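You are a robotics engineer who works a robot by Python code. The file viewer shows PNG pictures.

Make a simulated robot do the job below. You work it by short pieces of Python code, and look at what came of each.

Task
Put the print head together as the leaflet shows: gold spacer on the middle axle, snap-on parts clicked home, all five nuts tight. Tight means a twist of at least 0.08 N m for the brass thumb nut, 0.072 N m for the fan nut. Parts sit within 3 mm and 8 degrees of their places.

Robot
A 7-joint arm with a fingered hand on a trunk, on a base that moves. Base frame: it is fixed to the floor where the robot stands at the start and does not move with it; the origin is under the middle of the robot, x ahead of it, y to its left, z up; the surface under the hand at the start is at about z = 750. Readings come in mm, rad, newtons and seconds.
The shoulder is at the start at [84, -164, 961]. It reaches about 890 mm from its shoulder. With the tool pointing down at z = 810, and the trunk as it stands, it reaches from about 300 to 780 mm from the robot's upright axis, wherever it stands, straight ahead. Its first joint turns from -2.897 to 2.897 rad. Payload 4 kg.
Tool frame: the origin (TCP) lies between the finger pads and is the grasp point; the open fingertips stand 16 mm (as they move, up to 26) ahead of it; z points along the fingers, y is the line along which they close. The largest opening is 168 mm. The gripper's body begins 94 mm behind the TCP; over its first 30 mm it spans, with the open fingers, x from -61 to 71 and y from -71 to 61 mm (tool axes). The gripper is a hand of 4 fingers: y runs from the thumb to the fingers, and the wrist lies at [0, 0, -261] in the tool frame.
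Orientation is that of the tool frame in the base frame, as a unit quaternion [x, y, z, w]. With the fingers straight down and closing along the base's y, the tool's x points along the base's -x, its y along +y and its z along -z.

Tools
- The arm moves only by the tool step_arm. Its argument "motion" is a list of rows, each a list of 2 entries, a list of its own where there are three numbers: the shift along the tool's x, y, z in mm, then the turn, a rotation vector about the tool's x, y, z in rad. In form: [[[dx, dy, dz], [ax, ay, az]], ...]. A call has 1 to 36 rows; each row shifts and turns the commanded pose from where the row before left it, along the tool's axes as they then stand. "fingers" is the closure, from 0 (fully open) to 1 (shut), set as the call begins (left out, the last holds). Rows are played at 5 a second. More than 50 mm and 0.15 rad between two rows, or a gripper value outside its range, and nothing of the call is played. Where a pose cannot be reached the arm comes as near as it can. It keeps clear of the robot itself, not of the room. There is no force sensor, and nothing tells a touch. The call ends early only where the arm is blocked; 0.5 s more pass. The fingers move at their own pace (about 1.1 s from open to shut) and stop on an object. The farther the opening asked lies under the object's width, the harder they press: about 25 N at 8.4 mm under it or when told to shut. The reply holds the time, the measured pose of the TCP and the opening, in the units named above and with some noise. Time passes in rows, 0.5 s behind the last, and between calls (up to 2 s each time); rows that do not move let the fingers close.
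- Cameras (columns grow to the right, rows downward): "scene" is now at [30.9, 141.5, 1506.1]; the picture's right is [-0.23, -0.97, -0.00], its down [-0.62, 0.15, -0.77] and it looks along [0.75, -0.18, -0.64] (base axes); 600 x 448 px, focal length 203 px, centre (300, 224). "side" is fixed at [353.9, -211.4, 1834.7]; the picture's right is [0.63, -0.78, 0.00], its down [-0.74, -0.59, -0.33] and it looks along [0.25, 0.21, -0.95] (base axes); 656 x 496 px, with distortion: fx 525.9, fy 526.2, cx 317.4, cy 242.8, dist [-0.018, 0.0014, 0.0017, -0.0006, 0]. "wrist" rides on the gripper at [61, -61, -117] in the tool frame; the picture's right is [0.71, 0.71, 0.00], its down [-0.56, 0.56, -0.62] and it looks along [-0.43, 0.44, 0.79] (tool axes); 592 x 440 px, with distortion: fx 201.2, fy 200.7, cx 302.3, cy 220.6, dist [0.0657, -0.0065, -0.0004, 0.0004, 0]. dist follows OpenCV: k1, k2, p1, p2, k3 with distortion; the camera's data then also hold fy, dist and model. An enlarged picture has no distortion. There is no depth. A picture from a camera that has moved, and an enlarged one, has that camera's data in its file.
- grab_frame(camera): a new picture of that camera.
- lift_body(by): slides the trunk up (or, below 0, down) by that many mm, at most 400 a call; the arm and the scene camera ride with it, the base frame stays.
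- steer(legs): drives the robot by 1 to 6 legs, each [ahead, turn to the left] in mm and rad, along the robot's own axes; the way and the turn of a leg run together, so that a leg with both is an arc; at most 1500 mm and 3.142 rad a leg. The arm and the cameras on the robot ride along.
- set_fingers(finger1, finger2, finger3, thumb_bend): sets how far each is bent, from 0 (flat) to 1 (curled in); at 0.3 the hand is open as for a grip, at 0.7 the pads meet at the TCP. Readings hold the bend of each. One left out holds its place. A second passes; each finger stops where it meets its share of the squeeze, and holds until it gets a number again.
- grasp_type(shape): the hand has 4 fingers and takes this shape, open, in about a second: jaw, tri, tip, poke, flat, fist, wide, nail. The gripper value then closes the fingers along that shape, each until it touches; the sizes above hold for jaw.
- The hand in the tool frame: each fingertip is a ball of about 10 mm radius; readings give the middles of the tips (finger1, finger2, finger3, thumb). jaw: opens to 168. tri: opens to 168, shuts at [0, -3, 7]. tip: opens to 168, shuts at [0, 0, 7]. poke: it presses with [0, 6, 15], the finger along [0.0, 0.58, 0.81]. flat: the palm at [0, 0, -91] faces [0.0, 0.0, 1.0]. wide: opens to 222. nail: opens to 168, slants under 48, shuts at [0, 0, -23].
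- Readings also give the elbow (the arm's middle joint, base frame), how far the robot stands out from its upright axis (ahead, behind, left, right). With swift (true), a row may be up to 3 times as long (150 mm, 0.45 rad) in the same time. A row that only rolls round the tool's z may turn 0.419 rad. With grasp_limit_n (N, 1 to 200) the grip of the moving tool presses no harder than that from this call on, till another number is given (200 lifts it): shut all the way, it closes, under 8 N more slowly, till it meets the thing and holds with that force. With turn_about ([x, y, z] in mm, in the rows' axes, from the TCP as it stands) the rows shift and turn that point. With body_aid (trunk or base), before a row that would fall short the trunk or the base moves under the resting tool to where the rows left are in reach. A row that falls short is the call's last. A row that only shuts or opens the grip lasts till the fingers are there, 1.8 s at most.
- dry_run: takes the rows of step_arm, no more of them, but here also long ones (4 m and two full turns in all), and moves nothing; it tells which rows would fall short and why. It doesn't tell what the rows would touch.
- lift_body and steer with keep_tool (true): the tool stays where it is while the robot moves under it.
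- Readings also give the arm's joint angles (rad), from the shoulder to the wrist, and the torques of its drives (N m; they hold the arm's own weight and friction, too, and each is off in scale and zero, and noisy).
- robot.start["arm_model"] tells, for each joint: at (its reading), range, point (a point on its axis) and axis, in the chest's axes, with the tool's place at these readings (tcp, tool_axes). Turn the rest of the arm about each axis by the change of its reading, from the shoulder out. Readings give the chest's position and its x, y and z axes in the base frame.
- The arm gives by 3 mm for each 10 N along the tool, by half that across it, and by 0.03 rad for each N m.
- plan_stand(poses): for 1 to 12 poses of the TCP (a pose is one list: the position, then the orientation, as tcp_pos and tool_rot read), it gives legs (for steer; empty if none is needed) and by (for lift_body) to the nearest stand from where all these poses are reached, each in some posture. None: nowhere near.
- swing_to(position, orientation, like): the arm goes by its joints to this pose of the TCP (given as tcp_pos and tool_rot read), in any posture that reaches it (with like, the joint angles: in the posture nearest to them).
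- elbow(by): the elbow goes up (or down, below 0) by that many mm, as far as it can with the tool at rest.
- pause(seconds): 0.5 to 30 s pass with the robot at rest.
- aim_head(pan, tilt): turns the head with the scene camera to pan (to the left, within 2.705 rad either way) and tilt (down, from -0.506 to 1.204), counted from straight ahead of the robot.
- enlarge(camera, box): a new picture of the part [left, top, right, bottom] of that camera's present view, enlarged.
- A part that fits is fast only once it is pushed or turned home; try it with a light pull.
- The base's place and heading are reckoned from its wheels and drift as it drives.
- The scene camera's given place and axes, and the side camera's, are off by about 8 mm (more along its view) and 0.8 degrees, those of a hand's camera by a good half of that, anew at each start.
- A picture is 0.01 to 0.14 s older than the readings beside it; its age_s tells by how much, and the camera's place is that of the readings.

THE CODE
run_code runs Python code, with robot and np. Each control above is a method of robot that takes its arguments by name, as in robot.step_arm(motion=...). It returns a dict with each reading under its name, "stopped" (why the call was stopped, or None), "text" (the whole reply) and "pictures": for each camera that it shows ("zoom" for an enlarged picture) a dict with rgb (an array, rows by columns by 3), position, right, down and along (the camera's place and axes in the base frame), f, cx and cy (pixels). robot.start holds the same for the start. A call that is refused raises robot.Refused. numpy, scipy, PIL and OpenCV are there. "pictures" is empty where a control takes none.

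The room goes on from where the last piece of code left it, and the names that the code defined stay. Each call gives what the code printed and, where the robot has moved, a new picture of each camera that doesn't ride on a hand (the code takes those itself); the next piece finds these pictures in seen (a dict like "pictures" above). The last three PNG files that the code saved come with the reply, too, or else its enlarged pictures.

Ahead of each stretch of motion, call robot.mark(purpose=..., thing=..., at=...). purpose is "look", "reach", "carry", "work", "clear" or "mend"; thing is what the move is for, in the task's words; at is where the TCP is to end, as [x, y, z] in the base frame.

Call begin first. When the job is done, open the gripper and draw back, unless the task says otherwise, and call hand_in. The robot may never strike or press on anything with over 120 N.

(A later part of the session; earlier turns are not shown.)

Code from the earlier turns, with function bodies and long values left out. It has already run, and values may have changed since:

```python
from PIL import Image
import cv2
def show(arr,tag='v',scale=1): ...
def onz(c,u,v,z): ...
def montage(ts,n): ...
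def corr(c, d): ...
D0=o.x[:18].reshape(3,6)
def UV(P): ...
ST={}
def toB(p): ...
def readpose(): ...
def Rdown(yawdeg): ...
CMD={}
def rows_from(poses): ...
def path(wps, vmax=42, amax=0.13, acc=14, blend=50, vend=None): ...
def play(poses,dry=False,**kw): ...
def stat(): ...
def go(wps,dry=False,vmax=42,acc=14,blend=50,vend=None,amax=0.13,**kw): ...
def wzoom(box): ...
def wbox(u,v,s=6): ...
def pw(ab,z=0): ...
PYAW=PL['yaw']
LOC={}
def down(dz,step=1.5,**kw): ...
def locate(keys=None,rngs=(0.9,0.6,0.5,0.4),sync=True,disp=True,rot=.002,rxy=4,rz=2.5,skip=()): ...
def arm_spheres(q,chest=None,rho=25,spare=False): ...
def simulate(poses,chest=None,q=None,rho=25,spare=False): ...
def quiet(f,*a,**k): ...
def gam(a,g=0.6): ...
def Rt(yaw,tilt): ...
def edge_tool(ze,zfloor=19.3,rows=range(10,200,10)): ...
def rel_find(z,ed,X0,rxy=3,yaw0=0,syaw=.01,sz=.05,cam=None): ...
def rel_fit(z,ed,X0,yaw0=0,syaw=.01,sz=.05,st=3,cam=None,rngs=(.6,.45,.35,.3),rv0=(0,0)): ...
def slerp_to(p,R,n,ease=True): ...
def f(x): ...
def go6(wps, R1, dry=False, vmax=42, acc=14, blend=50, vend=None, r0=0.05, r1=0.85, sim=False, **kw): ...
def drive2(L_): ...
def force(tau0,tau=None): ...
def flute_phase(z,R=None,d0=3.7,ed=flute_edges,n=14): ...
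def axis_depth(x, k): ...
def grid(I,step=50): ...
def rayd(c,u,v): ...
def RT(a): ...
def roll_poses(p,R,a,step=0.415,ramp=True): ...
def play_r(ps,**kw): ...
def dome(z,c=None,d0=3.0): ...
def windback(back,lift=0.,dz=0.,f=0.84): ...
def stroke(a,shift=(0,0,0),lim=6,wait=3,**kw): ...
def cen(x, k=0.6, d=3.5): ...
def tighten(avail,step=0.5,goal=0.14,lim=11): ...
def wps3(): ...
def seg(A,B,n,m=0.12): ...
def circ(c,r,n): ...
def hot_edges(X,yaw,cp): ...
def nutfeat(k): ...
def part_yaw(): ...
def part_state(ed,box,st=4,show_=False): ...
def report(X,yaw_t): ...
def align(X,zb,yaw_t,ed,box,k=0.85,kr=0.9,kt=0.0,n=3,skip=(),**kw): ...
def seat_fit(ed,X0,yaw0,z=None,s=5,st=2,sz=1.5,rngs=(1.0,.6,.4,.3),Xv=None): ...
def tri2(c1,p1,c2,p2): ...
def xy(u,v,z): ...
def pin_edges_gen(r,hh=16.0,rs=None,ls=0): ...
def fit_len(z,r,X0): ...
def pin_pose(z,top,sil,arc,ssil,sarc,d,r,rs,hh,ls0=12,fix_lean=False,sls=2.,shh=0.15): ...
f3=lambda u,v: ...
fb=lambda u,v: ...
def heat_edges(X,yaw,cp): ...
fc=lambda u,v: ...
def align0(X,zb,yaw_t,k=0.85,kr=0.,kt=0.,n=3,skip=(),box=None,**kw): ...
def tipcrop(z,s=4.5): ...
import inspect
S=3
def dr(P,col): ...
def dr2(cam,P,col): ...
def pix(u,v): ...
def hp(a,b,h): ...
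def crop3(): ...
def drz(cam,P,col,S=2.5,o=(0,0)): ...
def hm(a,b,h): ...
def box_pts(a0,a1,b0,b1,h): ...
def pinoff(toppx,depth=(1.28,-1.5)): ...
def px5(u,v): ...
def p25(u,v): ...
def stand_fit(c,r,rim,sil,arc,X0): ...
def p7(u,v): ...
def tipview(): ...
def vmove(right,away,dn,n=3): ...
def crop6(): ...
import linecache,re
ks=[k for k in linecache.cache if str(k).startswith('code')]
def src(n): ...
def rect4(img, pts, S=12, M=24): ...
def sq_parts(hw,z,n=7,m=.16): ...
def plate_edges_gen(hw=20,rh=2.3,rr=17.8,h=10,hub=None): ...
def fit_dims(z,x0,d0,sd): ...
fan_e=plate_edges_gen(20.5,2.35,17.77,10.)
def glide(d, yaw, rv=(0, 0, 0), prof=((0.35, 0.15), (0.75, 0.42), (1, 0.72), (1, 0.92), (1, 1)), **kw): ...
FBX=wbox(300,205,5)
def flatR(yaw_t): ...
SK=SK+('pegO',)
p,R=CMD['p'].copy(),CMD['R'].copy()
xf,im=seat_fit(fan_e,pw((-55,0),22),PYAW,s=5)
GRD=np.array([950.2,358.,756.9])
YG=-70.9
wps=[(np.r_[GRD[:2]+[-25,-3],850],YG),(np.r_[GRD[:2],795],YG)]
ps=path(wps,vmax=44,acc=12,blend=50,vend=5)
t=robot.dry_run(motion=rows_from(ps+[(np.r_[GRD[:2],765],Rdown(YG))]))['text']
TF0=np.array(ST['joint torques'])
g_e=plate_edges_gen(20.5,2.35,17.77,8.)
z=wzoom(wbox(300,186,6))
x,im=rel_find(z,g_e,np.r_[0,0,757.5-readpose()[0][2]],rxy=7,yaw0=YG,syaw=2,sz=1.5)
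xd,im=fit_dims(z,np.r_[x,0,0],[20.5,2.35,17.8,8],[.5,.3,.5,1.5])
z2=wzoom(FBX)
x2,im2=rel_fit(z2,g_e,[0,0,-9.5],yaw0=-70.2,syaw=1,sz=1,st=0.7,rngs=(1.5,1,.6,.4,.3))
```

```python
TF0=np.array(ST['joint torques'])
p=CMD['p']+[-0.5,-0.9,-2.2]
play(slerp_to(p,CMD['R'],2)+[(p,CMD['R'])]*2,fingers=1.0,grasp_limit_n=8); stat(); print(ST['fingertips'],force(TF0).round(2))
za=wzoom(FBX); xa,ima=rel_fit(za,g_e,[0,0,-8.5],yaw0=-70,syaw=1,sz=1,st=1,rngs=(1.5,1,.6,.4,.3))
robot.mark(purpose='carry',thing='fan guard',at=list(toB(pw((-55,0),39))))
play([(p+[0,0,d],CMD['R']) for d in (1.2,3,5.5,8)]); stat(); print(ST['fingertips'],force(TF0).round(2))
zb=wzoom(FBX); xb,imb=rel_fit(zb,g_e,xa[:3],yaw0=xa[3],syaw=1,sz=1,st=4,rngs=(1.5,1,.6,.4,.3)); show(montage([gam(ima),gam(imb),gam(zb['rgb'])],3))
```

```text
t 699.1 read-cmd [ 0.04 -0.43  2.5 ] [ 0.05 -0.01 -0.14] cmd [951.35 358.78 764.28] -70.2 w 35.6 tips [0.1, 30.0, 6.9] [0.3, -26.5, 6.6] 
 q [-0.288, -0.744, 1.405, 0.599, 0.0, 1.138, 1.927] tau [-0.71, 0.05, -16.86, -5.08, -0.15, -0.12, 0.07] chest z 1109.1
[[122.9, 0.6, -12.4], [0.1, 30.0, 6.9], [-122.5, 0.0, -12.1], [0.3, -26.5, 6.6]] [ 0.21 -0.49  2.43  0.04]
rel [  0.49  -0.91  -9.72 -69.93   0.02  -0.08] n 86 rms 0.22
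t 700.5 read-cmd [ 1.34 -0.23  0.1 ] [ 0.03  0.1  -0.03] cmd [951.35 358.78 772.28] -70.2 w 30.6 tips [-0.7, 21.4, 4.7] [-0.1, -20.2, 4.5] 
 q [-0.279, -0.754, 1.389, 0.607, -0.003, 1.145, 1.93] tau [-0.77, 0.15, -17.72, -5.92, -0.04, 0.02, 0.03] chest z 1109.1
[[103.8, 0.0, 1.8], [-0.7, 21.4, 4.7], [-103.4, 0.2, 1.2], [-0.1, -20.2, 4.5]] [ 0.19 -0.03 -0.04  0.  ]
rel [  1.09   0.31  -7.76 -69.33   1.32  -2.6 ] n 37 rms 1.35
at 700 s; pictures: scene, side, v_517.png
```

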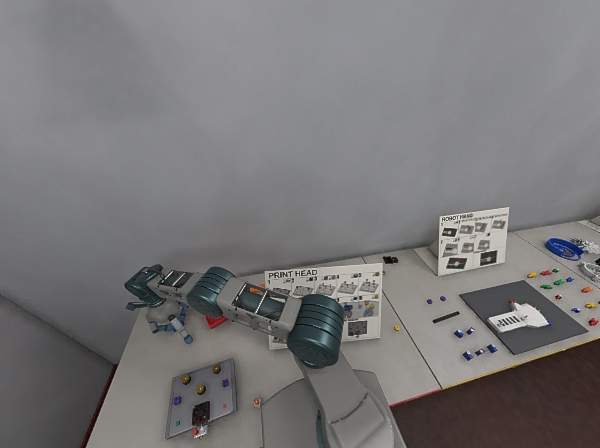

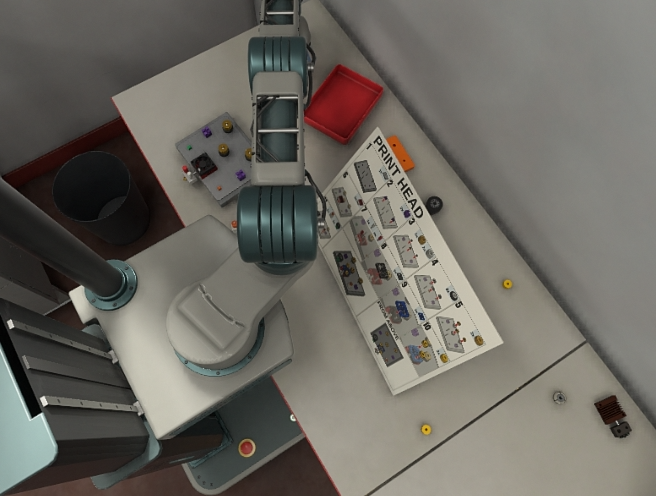

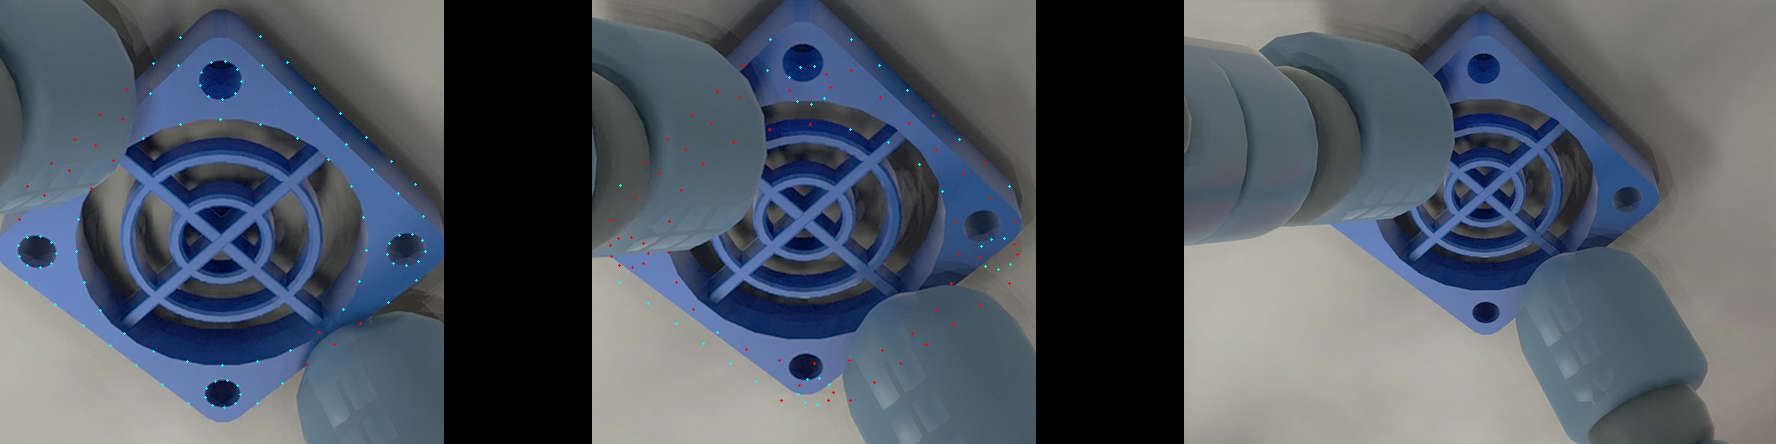

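View /workdir/runs/start0/m_150.png

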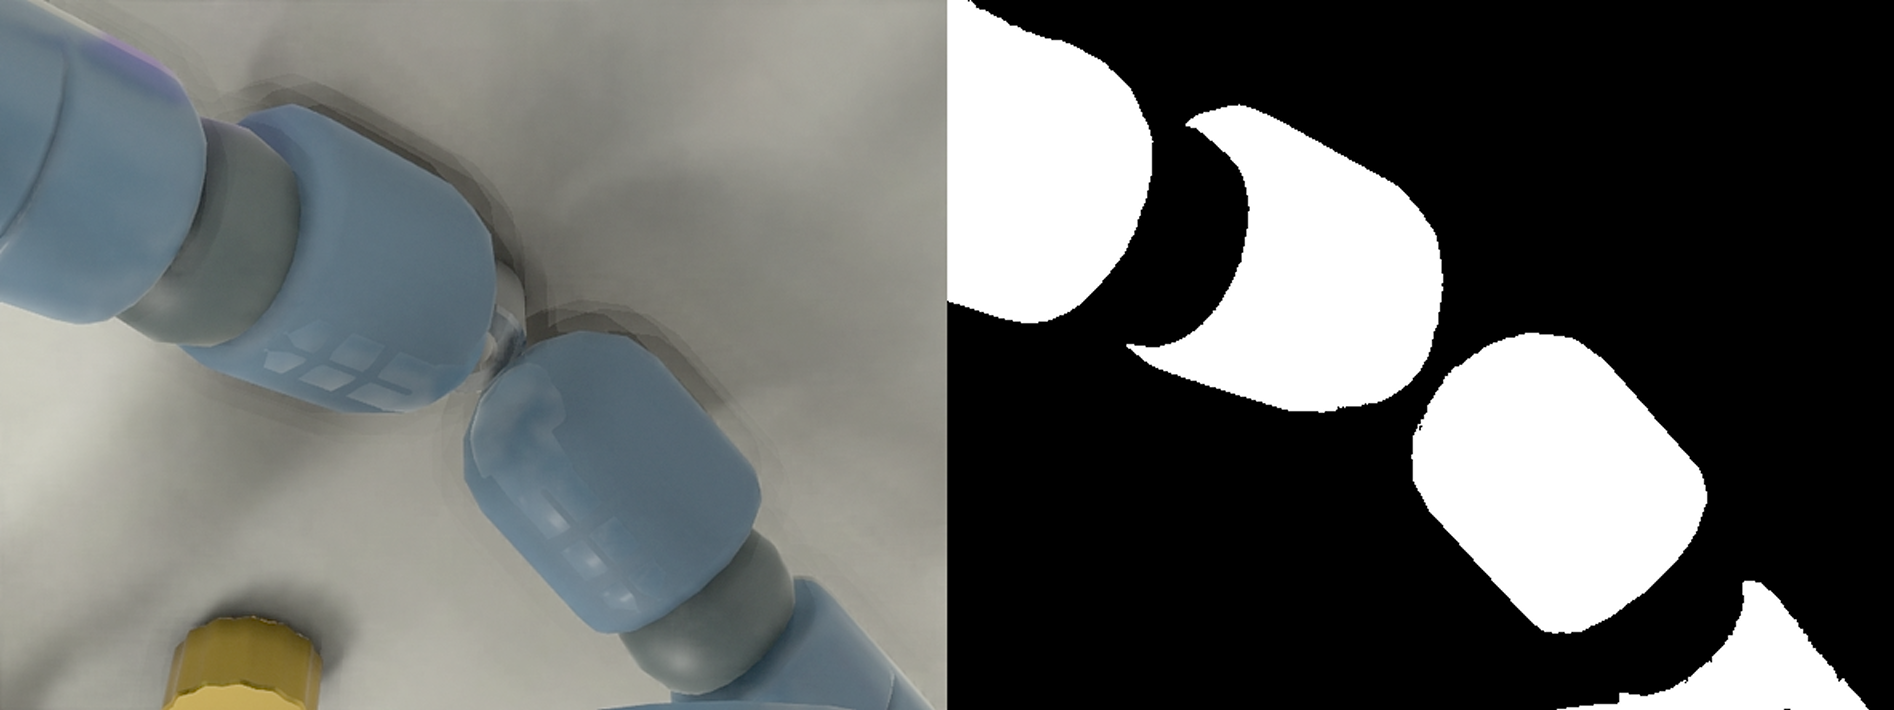

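```python
import glob
fs=sorted(glob.glob('*.png'),key=lambda s:int(re.findall(r'(\d+)\.png',s)[0]) if re.findall(r'(\d+)\.png',s) else 0)
print([f for f in fs if 140<=int(re.findall(r'(\d+)\.png',f)[0] if re.findall(r'(\d+)\.png',f) else 0)<=152])
for f in fs:
    m=re.findall(r'(\d+)\.png',f)
    if m and int(m[0]) in (146,149,150): show(np.array(Image.open(f))[...,:3],'old')
```

```text
['w_140.png', 'h_141.png', 'c_142.png', 'f_143.png', 'h_144.png', 'v_145.png', 't_146.png', 's_147.png', 'h_148.png', 'h_149.png', 'm_150.png', 'w_151.png', 'loc_152.png']
at 700 s; pictures: old_518.png, old_519.png, old_520.png
```

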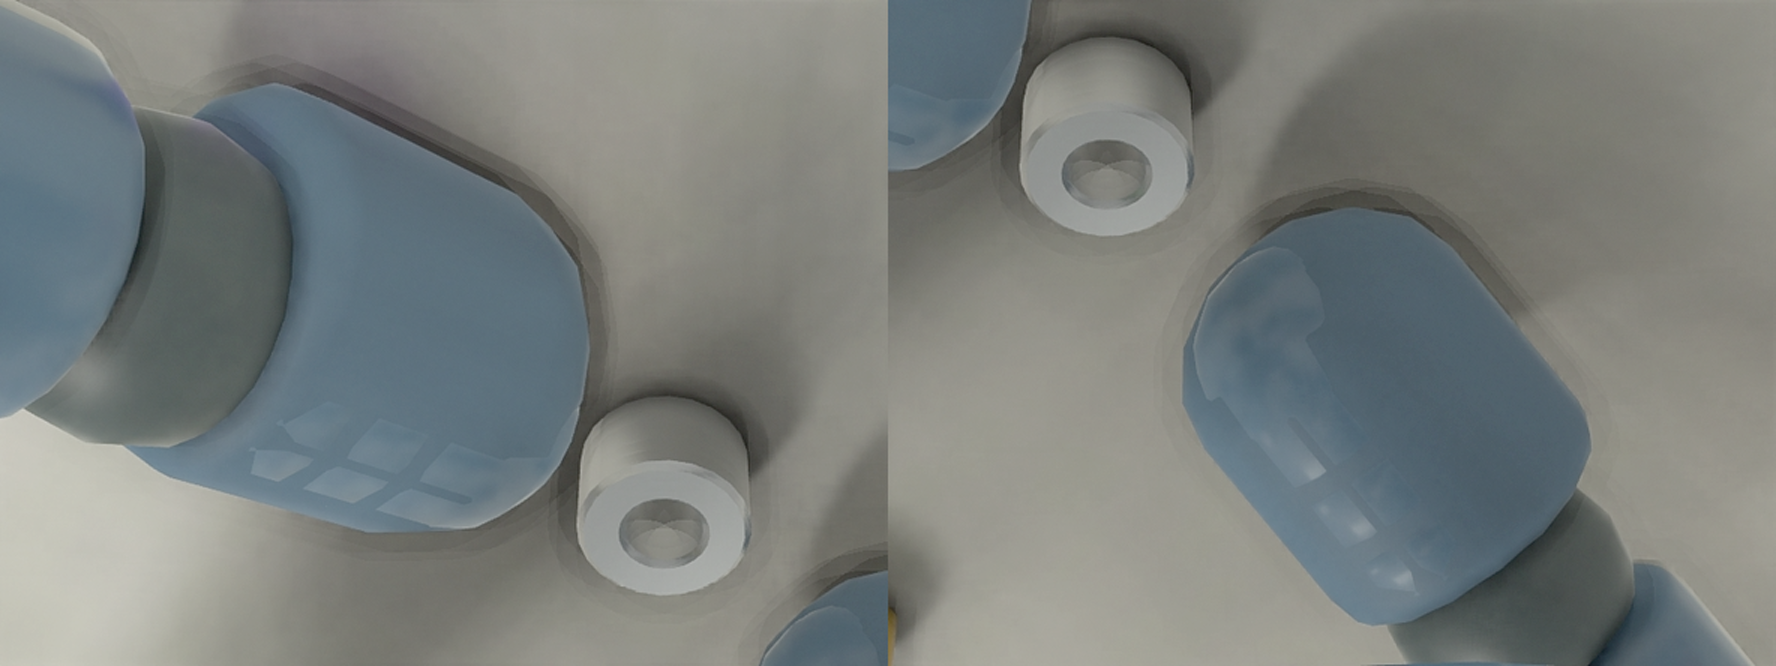

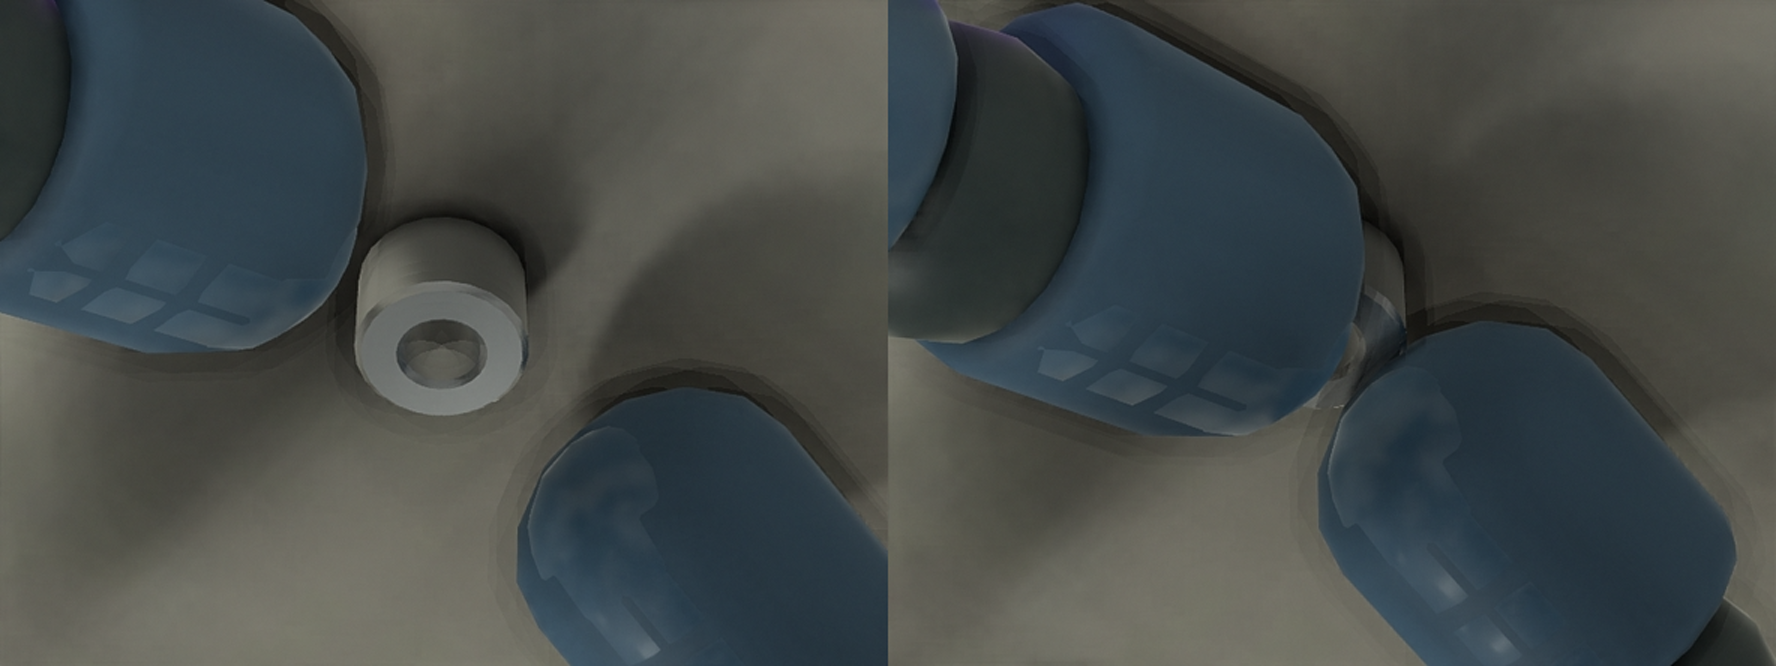

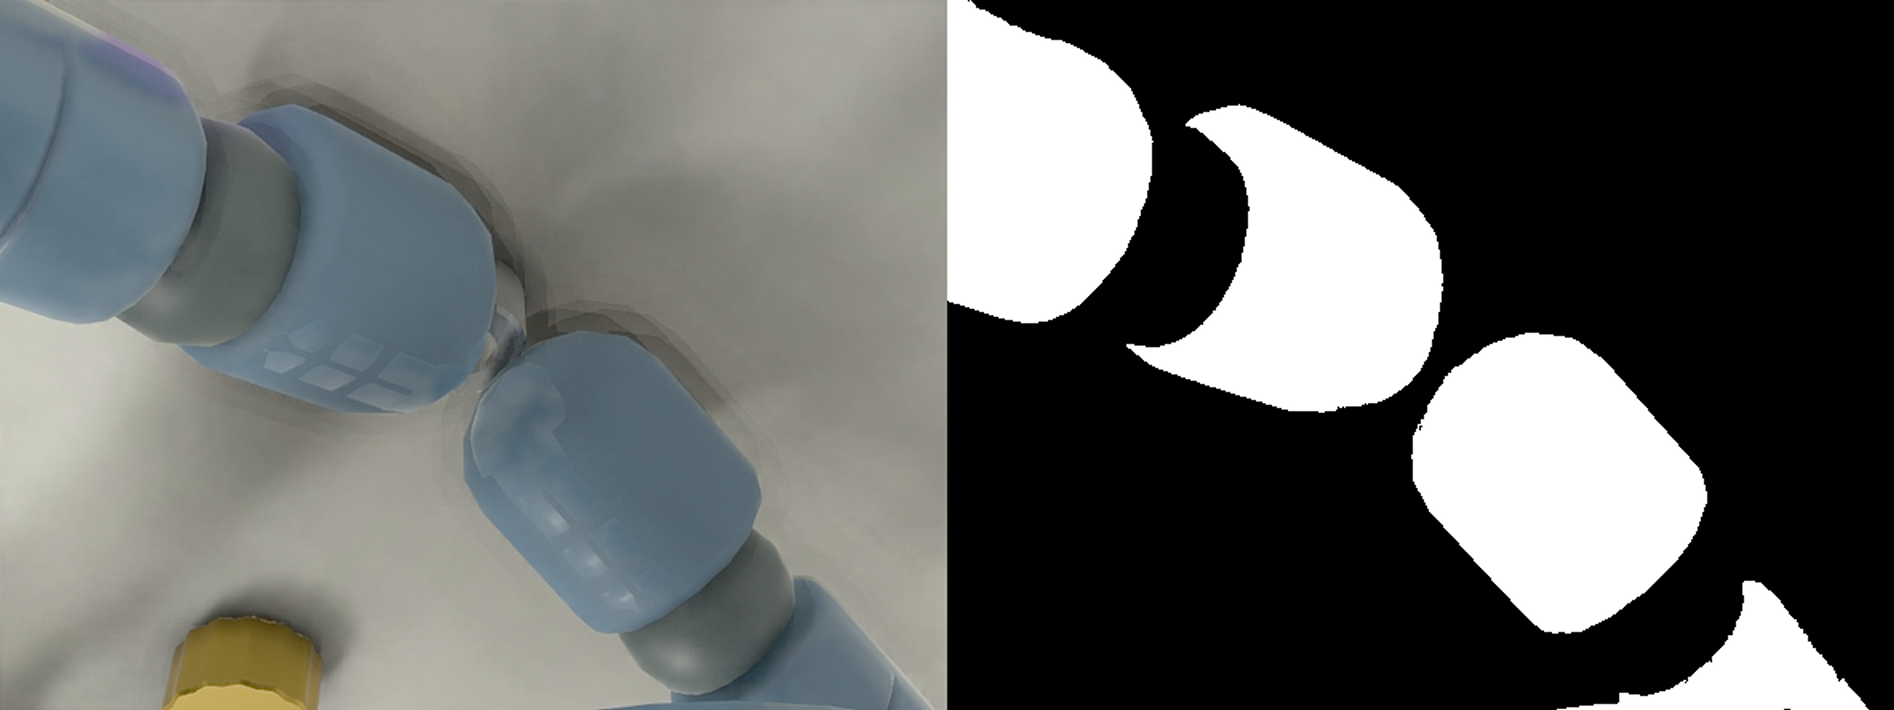

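```python
robot.mark(purpose='mend',thing='fan guard',at=list(toB(np.r_[CMD['p'][:2],763])))
p=CMD['p'].copy(); R=CMD['R']
play([(p+[0,0,1],R),(p+[0,0,1.5],R),(p+[0,0,0],R),(p+[0,0,-3],R),(p+[0,0,-6.5],R),(p+[0,0,-8.3],R),(p+[0,0,-9],R)],fingers=0.71,grasp_limit_n=25); stat(); print(ST['fingertips'],force(TF0).round(2))
z2=wzoom(FBX); x2,im2=rel_find(z2,g_e,[0,0,-8.8],rxy=3,yaw0=-70,syaw=2,sz=1); x2,im2=rel_fit(z2,g_e,x2[:3],yaw0=x2[3],syaw=1,sz=1,st=0.7,rngs=(.6,.4,.3)); show(montage([gam(z2['rgb']),gam(im2)],2),'a')
```

```text
t 702.2 read-cmd [0.34 0.37 3.9 ] [ 0.05 -0.01 -0.03] cmd [951.35 358.78 763.28] -70.2 w 47.9 tips [-0.3, 34.1, 7.4] [-0.6, -32.6, 6.9] 
 q [-0.286, -0.747, 1.401, 0.609, 0.0, 1.133, 1.927] tau [-0.65, -0.31, -16.0, -4.91, 0.0, -0.3, -0.01] chest z 1109.2
[[123.9, 0.0, -13.2], [-0.3, 34.1, 7.4], [-123.3, -0.3, -11.8], [-0.6, -32.6, 6.9]] [-0.61 -0.64  4.29 -0.04]
rel [  0.19   1.21  -9.5  -70.23] along tool [ 0.59 -1.07  9.5 ] n 100 rms 0.22
rel [  0.19   1.22  -9.49 -70.22   0.02  -0.05] n 100 rms 0.22
at 702 s; pictures: scene, side, a_521.png
```

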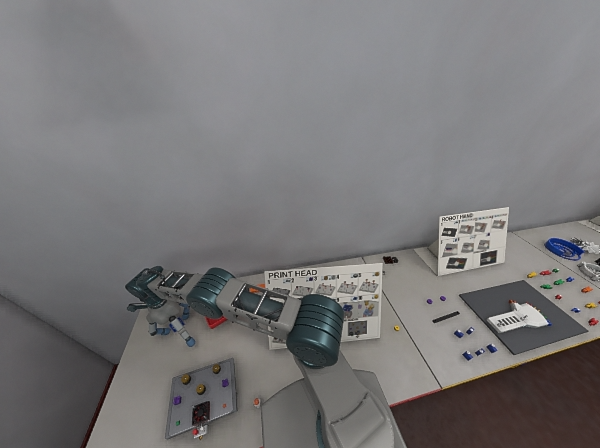

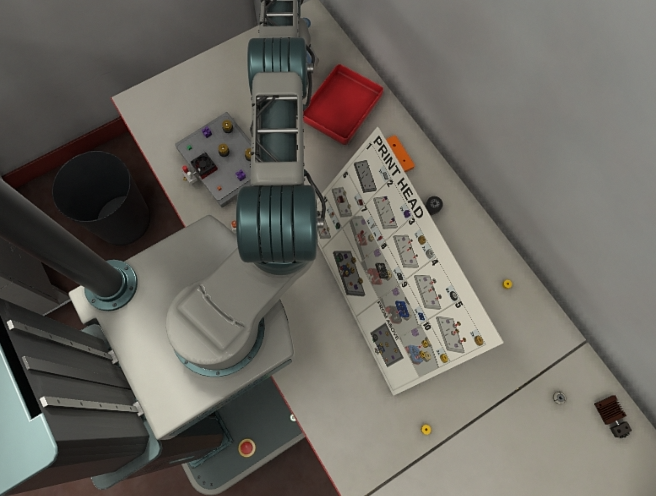

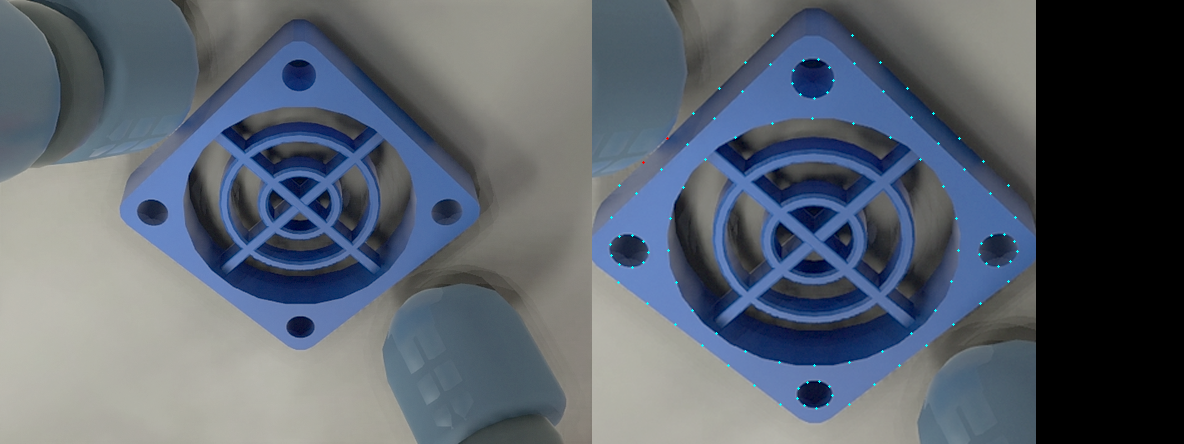

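```python
p=CMD['p'].copy(); R=CMD['R']
play([(p,R)]*4,fingers=1.0,grasp_limit_n=10); stat(); print(ST['fingertips'],force(TF0).round(2),ST['bend'])
za=wzoom(FBX); xa,ima=rel_fit(za,g_e,x2[:3],yaw0=-70.2,syaw=1,sz=1,st=1,rngs=(1.5,1,.6,.4,.3)); show(montage([gam(za['rgb']),gam(ima)],2))
```

```text
t 703.6 read-cmd [0.84 0.57 3.3 ] [ 0.05 -0.01 -0.03] cmd [951.35 358.78 763.28] -70.2 w 35.4 tips [-0.8, 27.7, 7.2] [-0.2, -25.9, 7.0] 
 q [-0.291, -0.742, 1.403, 0.606, 0.002, 1.134, 1.925] tau [-0.99, -0.57, -15.55, -4.72, -0.07, -0.23, -0.03] chest z 1109.2
[[116.7, -0.1, -7.0], [-0.8, 27.7, 7.2], [-114.4, 0.1, -6.3], [-0.2, -25.9, 7.0]] [-0.19 -0.8   4.87 -0.06] [0.1, 0.61, 0.13, 0.62]
rel [  0.07   0.2   -9.51 -70.23   0.01  -0.  ] n 86 rms 0.29
at 704 s; pictures: scene, side, v_522.png
```

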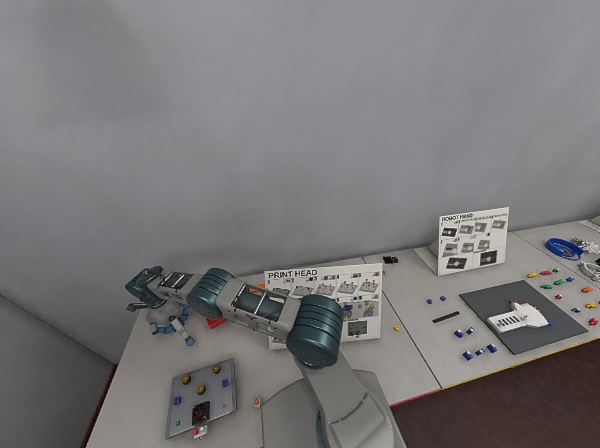

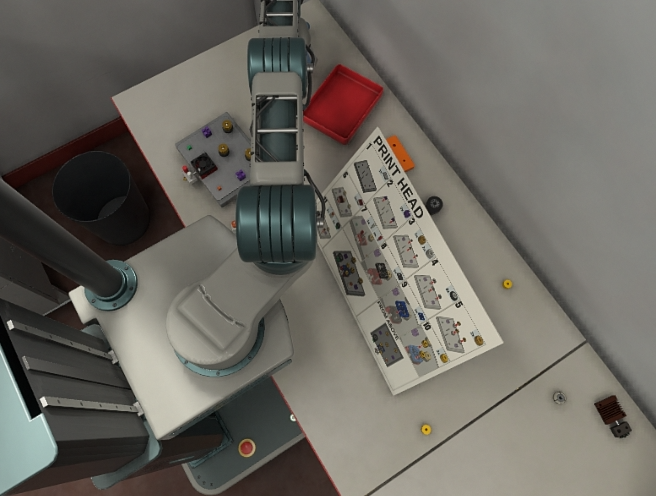

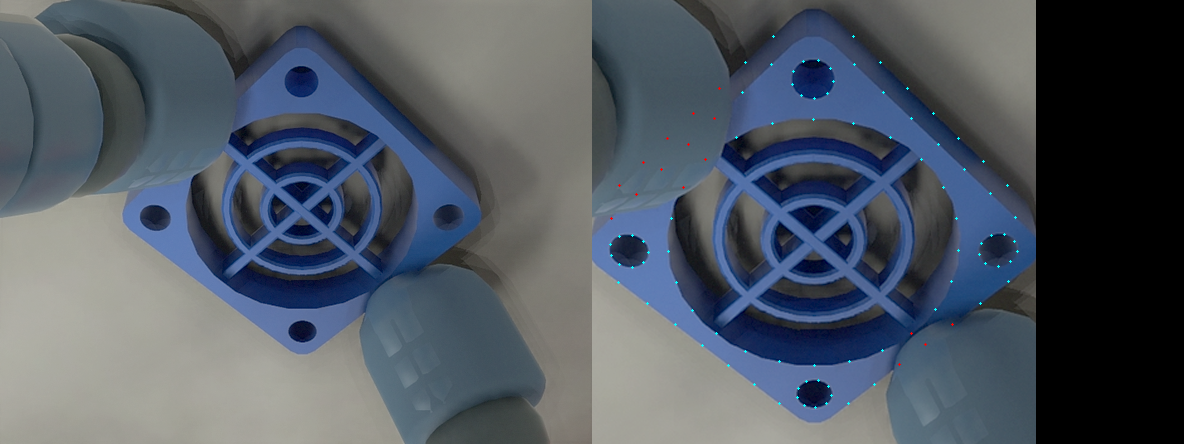

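```python
play([(p,R)]*3,grasp_limit_n=6); stat(); print(ST['fingertips'],force(TF0).round(2),ST['bend'])
robot.mark(purpose='carry',thing='fan guard',at=list(toB(pw((-55,0),39))))
play([(p+[0,0,d],CMD['R']) for d in (1.5,3,4.5,6,7)]); stat(); print(ST['fingertips'],force(TF0).round(2))
zb=wzoom(FBX); xb,imb=rel_fit(zb,g_e,xa[:3],yaw0=xa[3],syaw=1,sz=1.5,st=4,rngs=(1.5,1,.6,.4,.3)); show(montage([gam(zb['rgb']),gam(imb)],2))
```

```text
t 704.7 read-cmd [0.84 0.57 3.4 ] [ 0.07 -0.12  0.08] cmd [951.35 358.78 763.28] -70.2 w 34.9 tips [-0.8, 27.7, 7.2] [-0.2, -25.9, 7.0] 
 q [-0.291, -0.742, 1.403, 0.606, 0.003, 1.134, 1.923] tau [-0.9, -0.44, -15.42, -4.65, -0.19, -0.29, 0.0] chest z 1109.1
[[111.8, 0.6, -1.7], [-0.8, 27.7, 7.2], [-106.9, -0.3, -0.4], [-0.2, -25.9, 7.0]] [-0.18 -1.08  5.28 -0.03] [0.16, 0.61, 0.2, 0.62]
t 706.3 read-cmd [1.14 0.47 2.3 ] [ 0.15  0.12 -0.03] cmd [951.35 358.78 770.28] -70.2 w 31.6 tips [0.1, 22.7, 5.8] [0.4, -23.2, 6.0] 
 q [-0.284, -0.747, 1.389, 0.613, -0.005, 1.141, 1.93] tau [-0.81, 0.04, -17.22, -5.59, 0.09, -0.01, 0.0] chest z 1109.1
[[102.3, 0.2, 3.6], [0.1, 22.7, 5.8], [-99.6, -0.1, 4.4], [0.4, -23.2, 6.0]] [-0.07  0.13  1.1  -0.02]
rel [  0.62  -0.53 -10.06 -72.41   0.01  -0.41] n 48 rms 1.34
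at 706 s; pictures: scene, side, v_523.png
```

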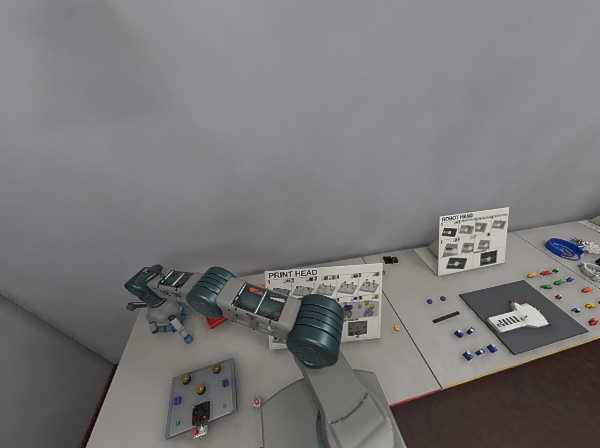

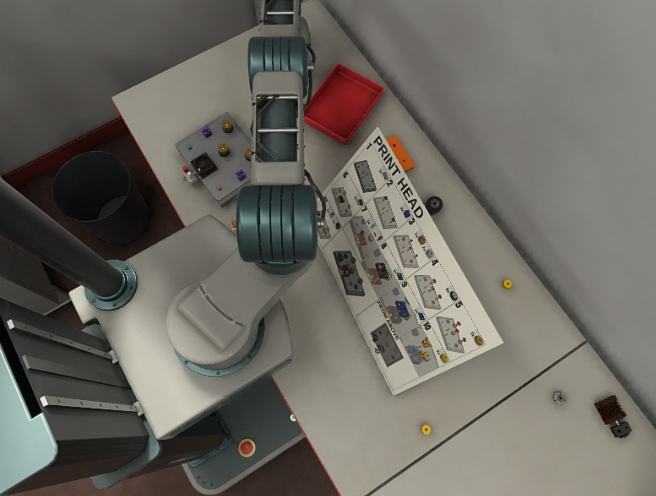

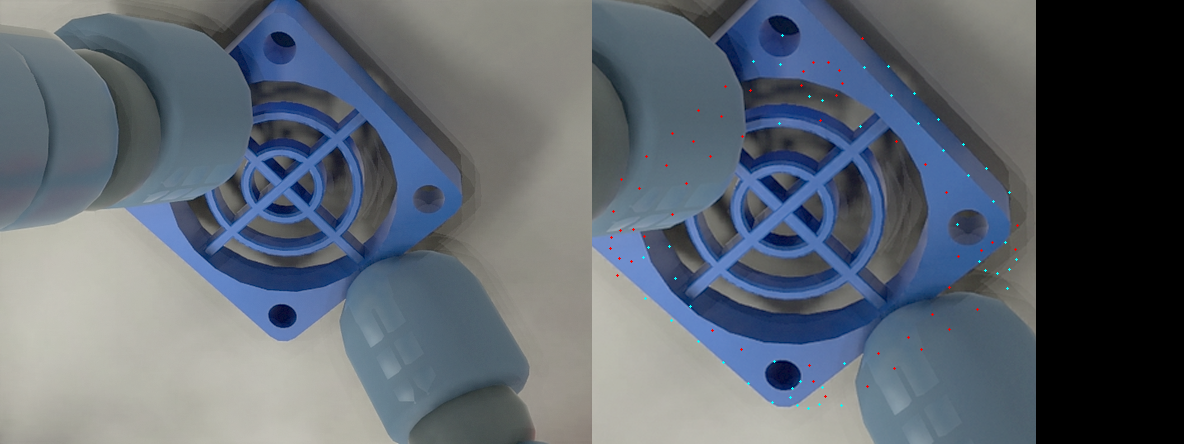

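```python
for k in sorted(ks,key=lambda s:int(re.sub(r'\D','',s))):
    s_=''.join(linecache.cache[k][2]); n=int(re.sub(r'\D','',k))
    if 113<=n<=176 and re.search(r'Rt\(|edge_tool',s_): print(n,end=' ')
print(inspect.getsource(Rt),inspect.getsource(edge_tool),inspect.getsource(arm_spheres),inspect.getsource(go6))
cs=corr(S,D0[0]) if isinstance(S,dict) else None; print(type(S))
a=robot.enlarge(camera='side',box=[60,0,380,242])['pictures']['zoom']; a=corr(a,D0[0]); show(cv2.resize(grid(gam(a['rgb'])),None,fx=2,fy=2,interpolation=cv2.INTER_CUBIC),'sd')
```

```text
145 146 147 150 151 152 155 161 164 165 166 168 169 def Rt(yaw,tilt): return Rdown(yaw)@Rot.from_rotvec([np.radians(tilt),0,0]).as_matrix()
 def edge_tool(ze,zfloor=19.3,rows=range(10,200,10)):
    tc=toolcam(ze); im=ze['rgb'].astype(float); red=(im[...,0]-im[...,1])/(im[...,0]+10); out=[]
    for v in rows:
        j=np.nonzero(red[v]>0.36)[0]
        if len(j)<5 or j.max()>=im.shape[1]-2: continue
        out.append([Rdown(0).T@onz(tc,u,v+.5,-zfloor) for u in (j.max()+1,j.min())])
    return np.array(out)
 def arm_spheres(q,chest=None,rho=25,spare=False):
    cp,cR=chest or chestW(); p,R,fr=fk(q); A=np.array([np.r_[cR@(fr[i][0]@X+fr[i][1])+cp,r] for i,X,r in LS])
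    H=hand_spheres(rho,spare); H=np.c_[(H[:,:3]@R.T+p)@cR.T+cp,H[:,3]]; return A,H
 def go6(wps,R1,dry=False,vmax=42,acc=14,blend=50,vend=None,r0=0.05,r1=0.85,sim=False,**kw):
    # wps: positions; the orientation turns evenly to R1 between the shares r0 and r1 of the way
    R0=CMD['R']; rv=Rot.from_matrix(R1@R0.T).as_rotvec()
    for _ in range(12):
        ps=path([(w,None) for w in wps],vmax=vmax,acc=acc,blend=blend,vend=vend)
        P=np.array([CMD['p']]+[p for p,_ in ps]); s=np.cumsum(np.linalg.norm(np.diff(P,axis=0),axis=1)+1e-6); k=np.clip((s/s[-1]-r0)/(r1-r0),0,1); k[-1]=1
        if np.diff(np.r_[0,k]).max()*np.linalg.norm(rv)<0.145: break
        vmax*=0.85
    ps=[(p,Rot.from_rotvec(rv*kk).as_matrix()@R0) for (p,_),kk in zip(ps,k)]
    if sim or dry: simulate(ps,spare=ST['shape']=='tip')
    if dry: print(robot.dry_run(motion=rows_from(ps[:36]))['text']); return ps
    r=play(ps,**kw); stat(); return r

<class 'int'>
at 706 s; pictures: sd_524.png
```

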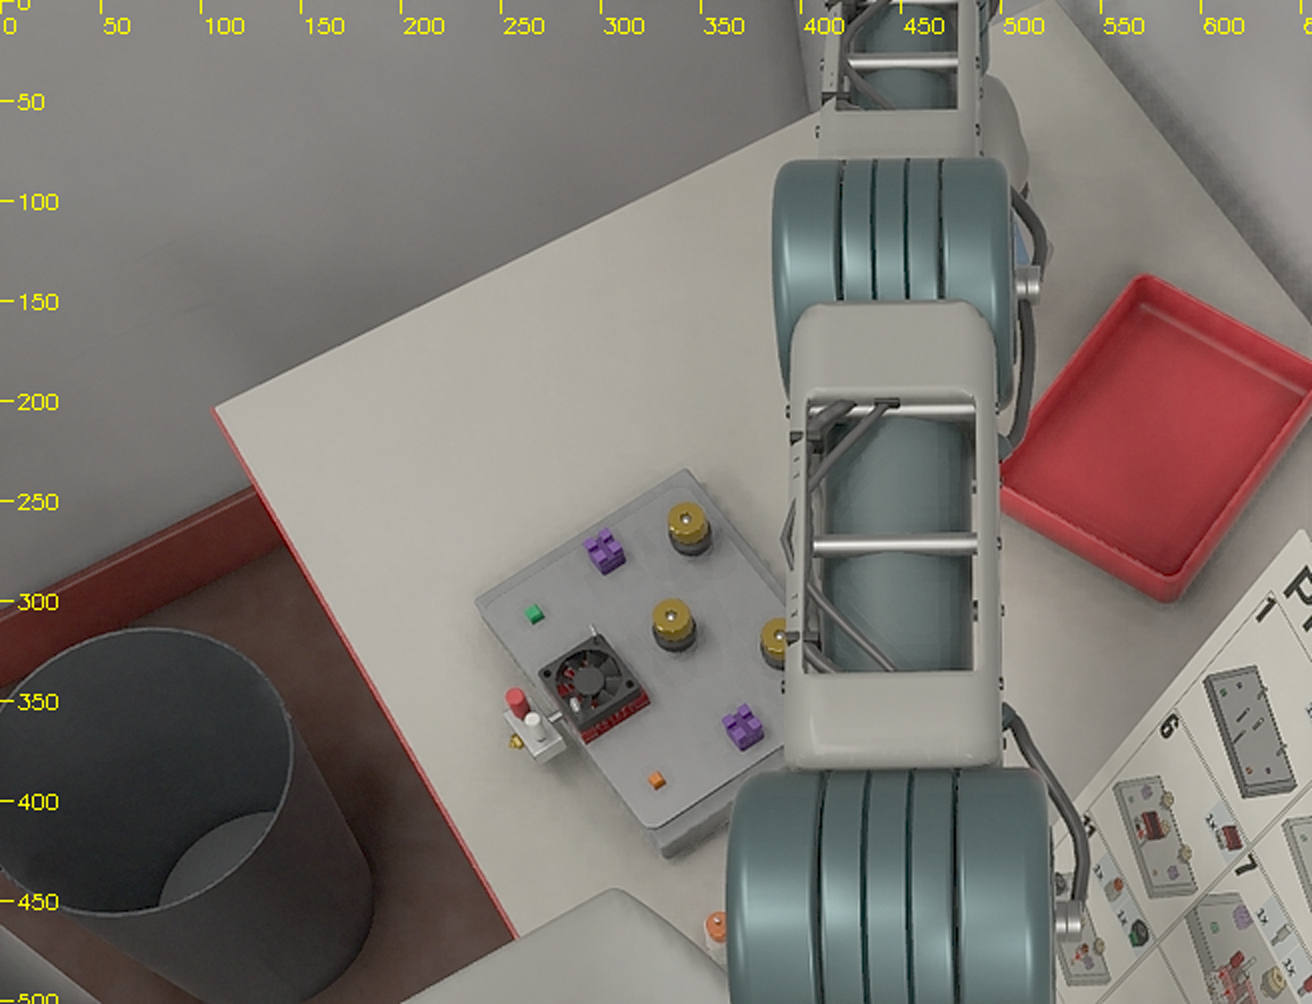

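```python
S=robot.grab_frame(camera='side')['pictures']['side']
for nm,uv,zz_ in (('corner',(107,204),749.6),('left',(400,60),749.6),('front',(257,468),749.6),('plateFL',(238,301),770),('plateBL',(343,235),770),('skirt',(0,340),0),('skirt2',(140,272),0)):
    print(nm,UV(onz(a,*uv,zz_)).round(0))
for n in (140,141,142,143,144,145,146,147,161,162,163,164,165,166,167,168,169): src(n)
```

```text
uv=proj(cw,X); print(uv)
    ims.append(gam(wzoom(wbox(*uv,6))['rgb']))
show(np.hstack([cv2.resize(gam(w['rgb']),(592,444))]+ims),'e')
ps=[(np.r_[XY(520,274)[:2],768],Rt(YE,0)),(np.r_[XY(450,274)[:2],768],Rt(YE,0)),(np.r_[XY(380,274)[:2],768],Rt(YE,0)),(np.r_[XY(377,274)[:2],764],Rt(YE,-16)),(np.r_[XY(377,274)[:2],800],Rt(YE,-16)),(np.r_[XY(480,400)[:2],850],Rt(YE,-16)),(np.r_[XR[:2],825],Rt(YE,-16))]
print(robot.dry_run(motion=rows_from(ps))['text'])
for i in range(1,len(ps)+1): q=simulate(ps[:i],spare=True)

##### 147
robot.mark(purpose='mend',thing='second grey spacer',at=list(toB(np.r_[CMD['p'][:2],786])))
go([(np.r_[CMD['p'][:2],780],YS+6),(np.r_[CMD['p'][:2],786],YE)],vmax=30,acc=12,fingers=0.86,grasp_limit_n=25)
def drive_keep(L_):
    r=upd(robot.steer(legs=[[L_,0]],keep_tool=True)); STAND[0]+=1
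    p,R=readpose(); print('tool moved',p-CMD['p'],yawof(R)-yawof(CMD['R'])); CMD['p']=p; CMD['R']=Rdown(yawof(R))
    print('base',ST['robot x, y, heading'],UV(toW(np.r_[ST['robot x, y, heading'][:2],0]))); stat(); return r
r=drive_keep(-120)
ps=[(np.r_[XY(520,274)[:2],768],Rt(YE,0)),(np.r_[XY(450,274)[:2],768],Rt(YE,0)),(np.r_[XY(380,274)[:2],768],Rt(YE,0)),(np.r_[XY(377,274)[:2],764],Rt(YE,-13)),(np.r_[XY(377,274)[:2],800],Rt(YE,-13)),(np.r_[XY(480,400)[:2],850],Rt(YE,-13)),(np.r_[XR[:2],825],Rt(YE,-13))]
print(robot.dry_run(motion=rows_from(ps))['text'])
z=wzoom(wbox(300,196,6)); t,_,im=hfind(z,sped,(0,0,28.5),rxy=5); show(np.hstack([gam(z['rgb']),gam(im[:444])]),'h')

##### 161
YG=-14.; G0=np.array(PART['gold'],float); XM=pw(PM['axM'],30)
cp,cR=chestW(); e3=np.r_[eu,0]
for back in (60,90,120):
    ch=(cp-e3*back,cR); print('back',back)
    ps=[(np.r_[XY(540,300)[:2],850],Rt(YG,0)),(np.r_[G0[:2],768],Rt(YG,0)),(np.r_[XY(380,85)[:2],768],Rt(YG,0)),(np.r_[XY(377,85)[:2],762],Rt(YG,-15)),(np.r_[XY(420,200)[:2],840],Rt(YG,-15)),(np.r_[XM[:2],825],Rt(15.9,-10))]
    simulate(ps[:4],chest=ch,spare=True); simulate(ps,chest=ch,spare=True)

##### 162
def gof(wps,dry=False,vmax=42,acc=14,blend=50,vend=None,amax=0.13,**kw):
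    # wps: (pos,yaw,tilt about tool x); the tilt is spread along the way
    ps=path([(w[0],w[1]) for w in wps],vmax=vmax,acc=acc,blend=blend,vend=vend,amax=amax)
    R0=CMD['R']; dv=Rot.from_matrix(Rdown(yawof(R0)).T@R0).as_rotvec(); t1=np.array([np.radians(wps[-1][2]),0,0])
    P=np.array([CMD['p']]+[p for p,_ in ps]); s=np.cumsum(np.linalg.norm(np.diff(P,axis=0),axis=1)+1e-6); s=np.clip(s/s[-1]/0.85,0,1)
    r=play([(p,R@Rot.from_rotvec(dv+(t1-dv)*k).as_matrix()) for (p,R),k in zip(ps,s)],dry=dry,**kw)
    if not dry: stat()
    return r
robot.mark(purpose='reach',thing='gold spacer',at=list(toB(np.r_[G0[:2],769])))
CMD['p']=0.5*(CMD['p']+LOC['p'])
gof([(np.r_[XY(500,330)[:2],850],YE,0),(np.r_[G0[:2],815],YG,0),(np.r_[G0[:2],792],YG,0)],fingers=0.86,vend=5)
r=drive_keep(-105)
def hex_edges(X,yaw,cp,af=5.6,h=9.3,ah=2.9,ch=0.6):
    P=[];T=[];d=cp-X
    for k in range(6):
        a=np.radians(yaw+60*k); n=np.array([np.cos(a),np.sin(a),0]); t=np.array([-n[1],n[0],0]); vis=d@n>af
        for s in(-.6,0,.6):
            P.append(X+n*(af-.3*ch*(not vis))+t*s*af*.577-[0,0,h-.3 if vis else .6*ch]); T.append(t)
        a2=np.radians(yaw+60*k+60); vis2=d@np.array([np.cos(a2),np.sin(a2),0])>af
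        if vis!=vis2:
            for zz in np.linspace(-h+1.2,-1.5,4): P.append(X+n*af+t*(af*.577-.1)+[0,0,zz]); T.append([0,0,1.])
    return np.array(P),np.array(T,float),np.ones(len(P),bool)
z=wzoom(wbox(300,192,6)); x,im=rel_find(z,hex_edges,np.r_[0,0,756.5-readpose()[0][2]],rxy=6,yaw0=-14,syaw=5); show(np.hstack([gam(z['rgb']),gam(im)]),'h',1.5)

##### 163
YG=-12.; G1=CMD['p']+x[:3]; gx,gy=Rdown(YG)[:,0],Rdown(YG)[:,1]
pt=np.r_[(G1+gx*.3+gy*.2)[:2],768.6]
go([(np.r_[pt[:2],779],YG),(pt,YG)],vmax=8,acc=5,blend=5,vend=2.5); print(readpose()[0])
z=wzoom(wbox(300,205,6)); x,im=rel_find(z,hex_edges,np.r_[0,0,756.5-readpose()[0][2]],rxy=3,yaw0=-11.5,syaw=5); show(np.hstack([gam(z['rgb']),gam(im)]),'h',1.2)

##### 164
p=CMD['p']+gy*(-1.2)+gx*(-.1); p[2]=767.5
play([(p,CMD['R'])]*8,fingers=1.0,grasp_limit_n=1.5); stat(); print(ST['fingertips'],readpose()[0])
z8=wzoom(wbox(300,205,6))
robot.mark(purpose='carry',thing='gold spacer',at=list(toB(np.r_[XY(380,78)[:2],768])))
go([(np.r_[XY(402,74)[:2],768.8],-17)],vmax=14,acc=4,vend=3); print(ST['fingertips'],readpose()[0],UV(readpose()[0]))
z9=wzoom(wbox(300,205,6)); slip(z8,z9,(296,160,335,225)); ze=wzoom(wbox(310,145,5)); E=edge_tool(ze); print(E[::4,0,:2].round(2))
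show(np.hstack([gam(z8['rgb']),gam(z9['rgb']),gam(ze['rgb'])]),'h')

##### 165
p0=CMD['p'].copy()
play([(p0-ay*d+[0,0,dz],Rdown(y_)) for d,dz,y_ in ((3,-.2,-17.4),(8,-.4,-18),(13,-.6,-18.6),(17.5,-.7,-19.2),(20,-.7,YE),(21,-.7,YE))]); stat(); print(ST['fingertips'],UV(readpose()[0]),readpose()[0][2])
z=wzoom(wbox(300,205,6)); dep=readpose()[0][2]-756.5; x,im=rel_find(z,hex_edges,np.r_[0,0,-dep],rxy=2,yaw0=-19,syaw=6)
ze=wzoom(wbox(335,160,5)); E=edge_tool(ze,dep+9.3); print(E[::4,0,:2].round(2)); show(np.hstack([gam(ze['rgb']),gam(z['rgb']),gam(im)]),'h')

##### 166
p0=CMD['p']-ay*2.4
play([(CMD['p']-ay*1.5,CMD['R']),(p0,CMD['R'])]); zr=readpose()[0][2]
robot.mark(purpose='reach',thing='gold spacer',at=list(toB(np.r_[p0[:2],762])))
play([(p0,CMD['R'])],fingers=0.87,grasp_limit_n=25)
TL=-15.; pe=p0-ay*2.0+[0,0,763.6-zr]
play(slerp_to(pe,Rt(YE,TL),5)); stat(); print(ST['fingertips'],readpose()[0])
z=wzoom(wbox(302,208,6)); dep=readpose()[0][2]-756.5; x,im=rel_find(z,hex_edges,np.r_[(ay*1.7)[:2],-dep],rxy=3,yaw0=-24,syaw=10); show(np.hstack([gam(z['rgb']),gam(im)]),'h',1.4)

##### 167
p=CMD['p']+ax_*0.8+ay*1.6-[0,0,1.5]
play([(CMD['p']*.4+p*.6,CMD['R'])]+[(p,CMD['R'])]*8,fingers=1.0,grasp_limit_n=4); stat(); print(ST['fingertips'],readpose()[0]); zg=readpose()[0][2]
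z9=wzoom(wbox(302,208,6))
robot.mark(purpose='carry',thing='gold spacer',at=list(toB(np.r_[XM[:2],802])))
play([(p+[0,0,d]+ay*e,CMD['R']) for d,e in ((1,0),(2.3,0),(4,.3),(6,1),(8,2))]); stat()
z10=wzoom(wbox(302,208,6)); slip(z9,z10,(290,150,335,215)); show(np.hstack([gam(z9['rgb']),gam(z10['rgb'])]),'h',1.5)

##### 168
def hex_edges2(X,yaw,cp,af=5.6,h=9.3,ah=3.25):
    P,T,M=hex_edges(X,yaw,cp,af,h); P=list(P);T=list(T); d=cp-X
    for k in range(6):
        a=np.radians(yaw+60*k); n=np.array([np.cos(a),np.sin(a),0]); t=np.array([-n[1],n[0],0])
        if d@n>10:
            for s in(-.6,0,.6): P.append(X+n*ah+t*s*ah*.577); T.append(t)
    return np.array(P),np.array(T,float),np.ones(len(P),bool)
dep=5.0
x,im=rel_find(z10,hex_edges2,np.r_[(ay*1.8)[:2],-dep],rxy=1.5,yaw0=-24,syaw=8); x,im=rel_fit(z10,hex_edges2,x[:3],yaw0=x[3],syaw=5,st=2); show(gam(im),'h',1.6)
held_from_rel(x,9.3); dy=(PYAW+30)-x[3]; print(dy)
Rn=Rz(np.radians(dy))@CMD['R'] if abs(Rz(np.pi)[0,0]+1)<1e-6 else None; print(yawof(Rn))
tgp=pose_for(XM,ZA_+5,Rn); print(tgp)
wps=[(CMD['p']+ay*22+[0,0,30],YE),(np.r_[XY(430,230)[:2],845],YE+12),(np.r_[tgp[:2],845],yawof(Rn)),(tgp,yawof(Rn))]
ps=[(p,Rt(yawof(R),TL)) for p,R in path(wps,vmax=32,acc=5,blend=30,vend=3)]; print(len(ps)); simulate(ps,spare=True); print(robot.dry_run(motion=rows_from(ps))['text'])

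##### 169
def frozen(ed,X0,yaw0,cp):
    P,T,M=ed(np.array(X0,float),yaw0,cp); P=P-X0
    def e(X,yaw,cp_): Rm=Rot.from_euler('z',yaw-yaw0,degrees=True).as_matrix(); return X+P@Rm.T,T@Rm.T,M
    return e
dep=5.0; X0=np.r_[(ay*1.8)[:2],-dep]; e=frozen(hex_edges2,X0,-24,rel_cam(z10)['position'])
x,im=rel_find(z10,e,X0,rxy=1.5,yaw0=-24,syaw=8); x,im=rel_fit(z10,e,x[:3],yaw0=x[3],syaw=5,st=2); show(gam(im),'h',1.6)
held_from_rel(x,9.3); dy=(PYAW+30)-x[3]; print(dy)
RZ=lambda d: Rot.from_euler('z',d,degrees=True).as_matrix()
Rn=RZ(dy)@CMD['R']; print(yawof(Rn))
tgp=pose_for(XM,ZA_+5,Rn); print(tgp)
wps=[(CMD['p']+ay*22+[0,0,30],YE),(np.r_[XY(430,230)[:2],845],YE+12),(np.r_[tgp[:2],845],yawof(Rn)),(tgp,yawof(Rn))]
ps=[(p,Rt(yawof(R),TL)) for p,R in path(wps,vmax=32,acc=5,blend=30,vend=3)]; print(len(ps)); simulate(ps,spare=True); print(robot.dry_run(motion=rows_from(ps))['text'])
at 706 s; pictures: none, as the robot has not moved
```

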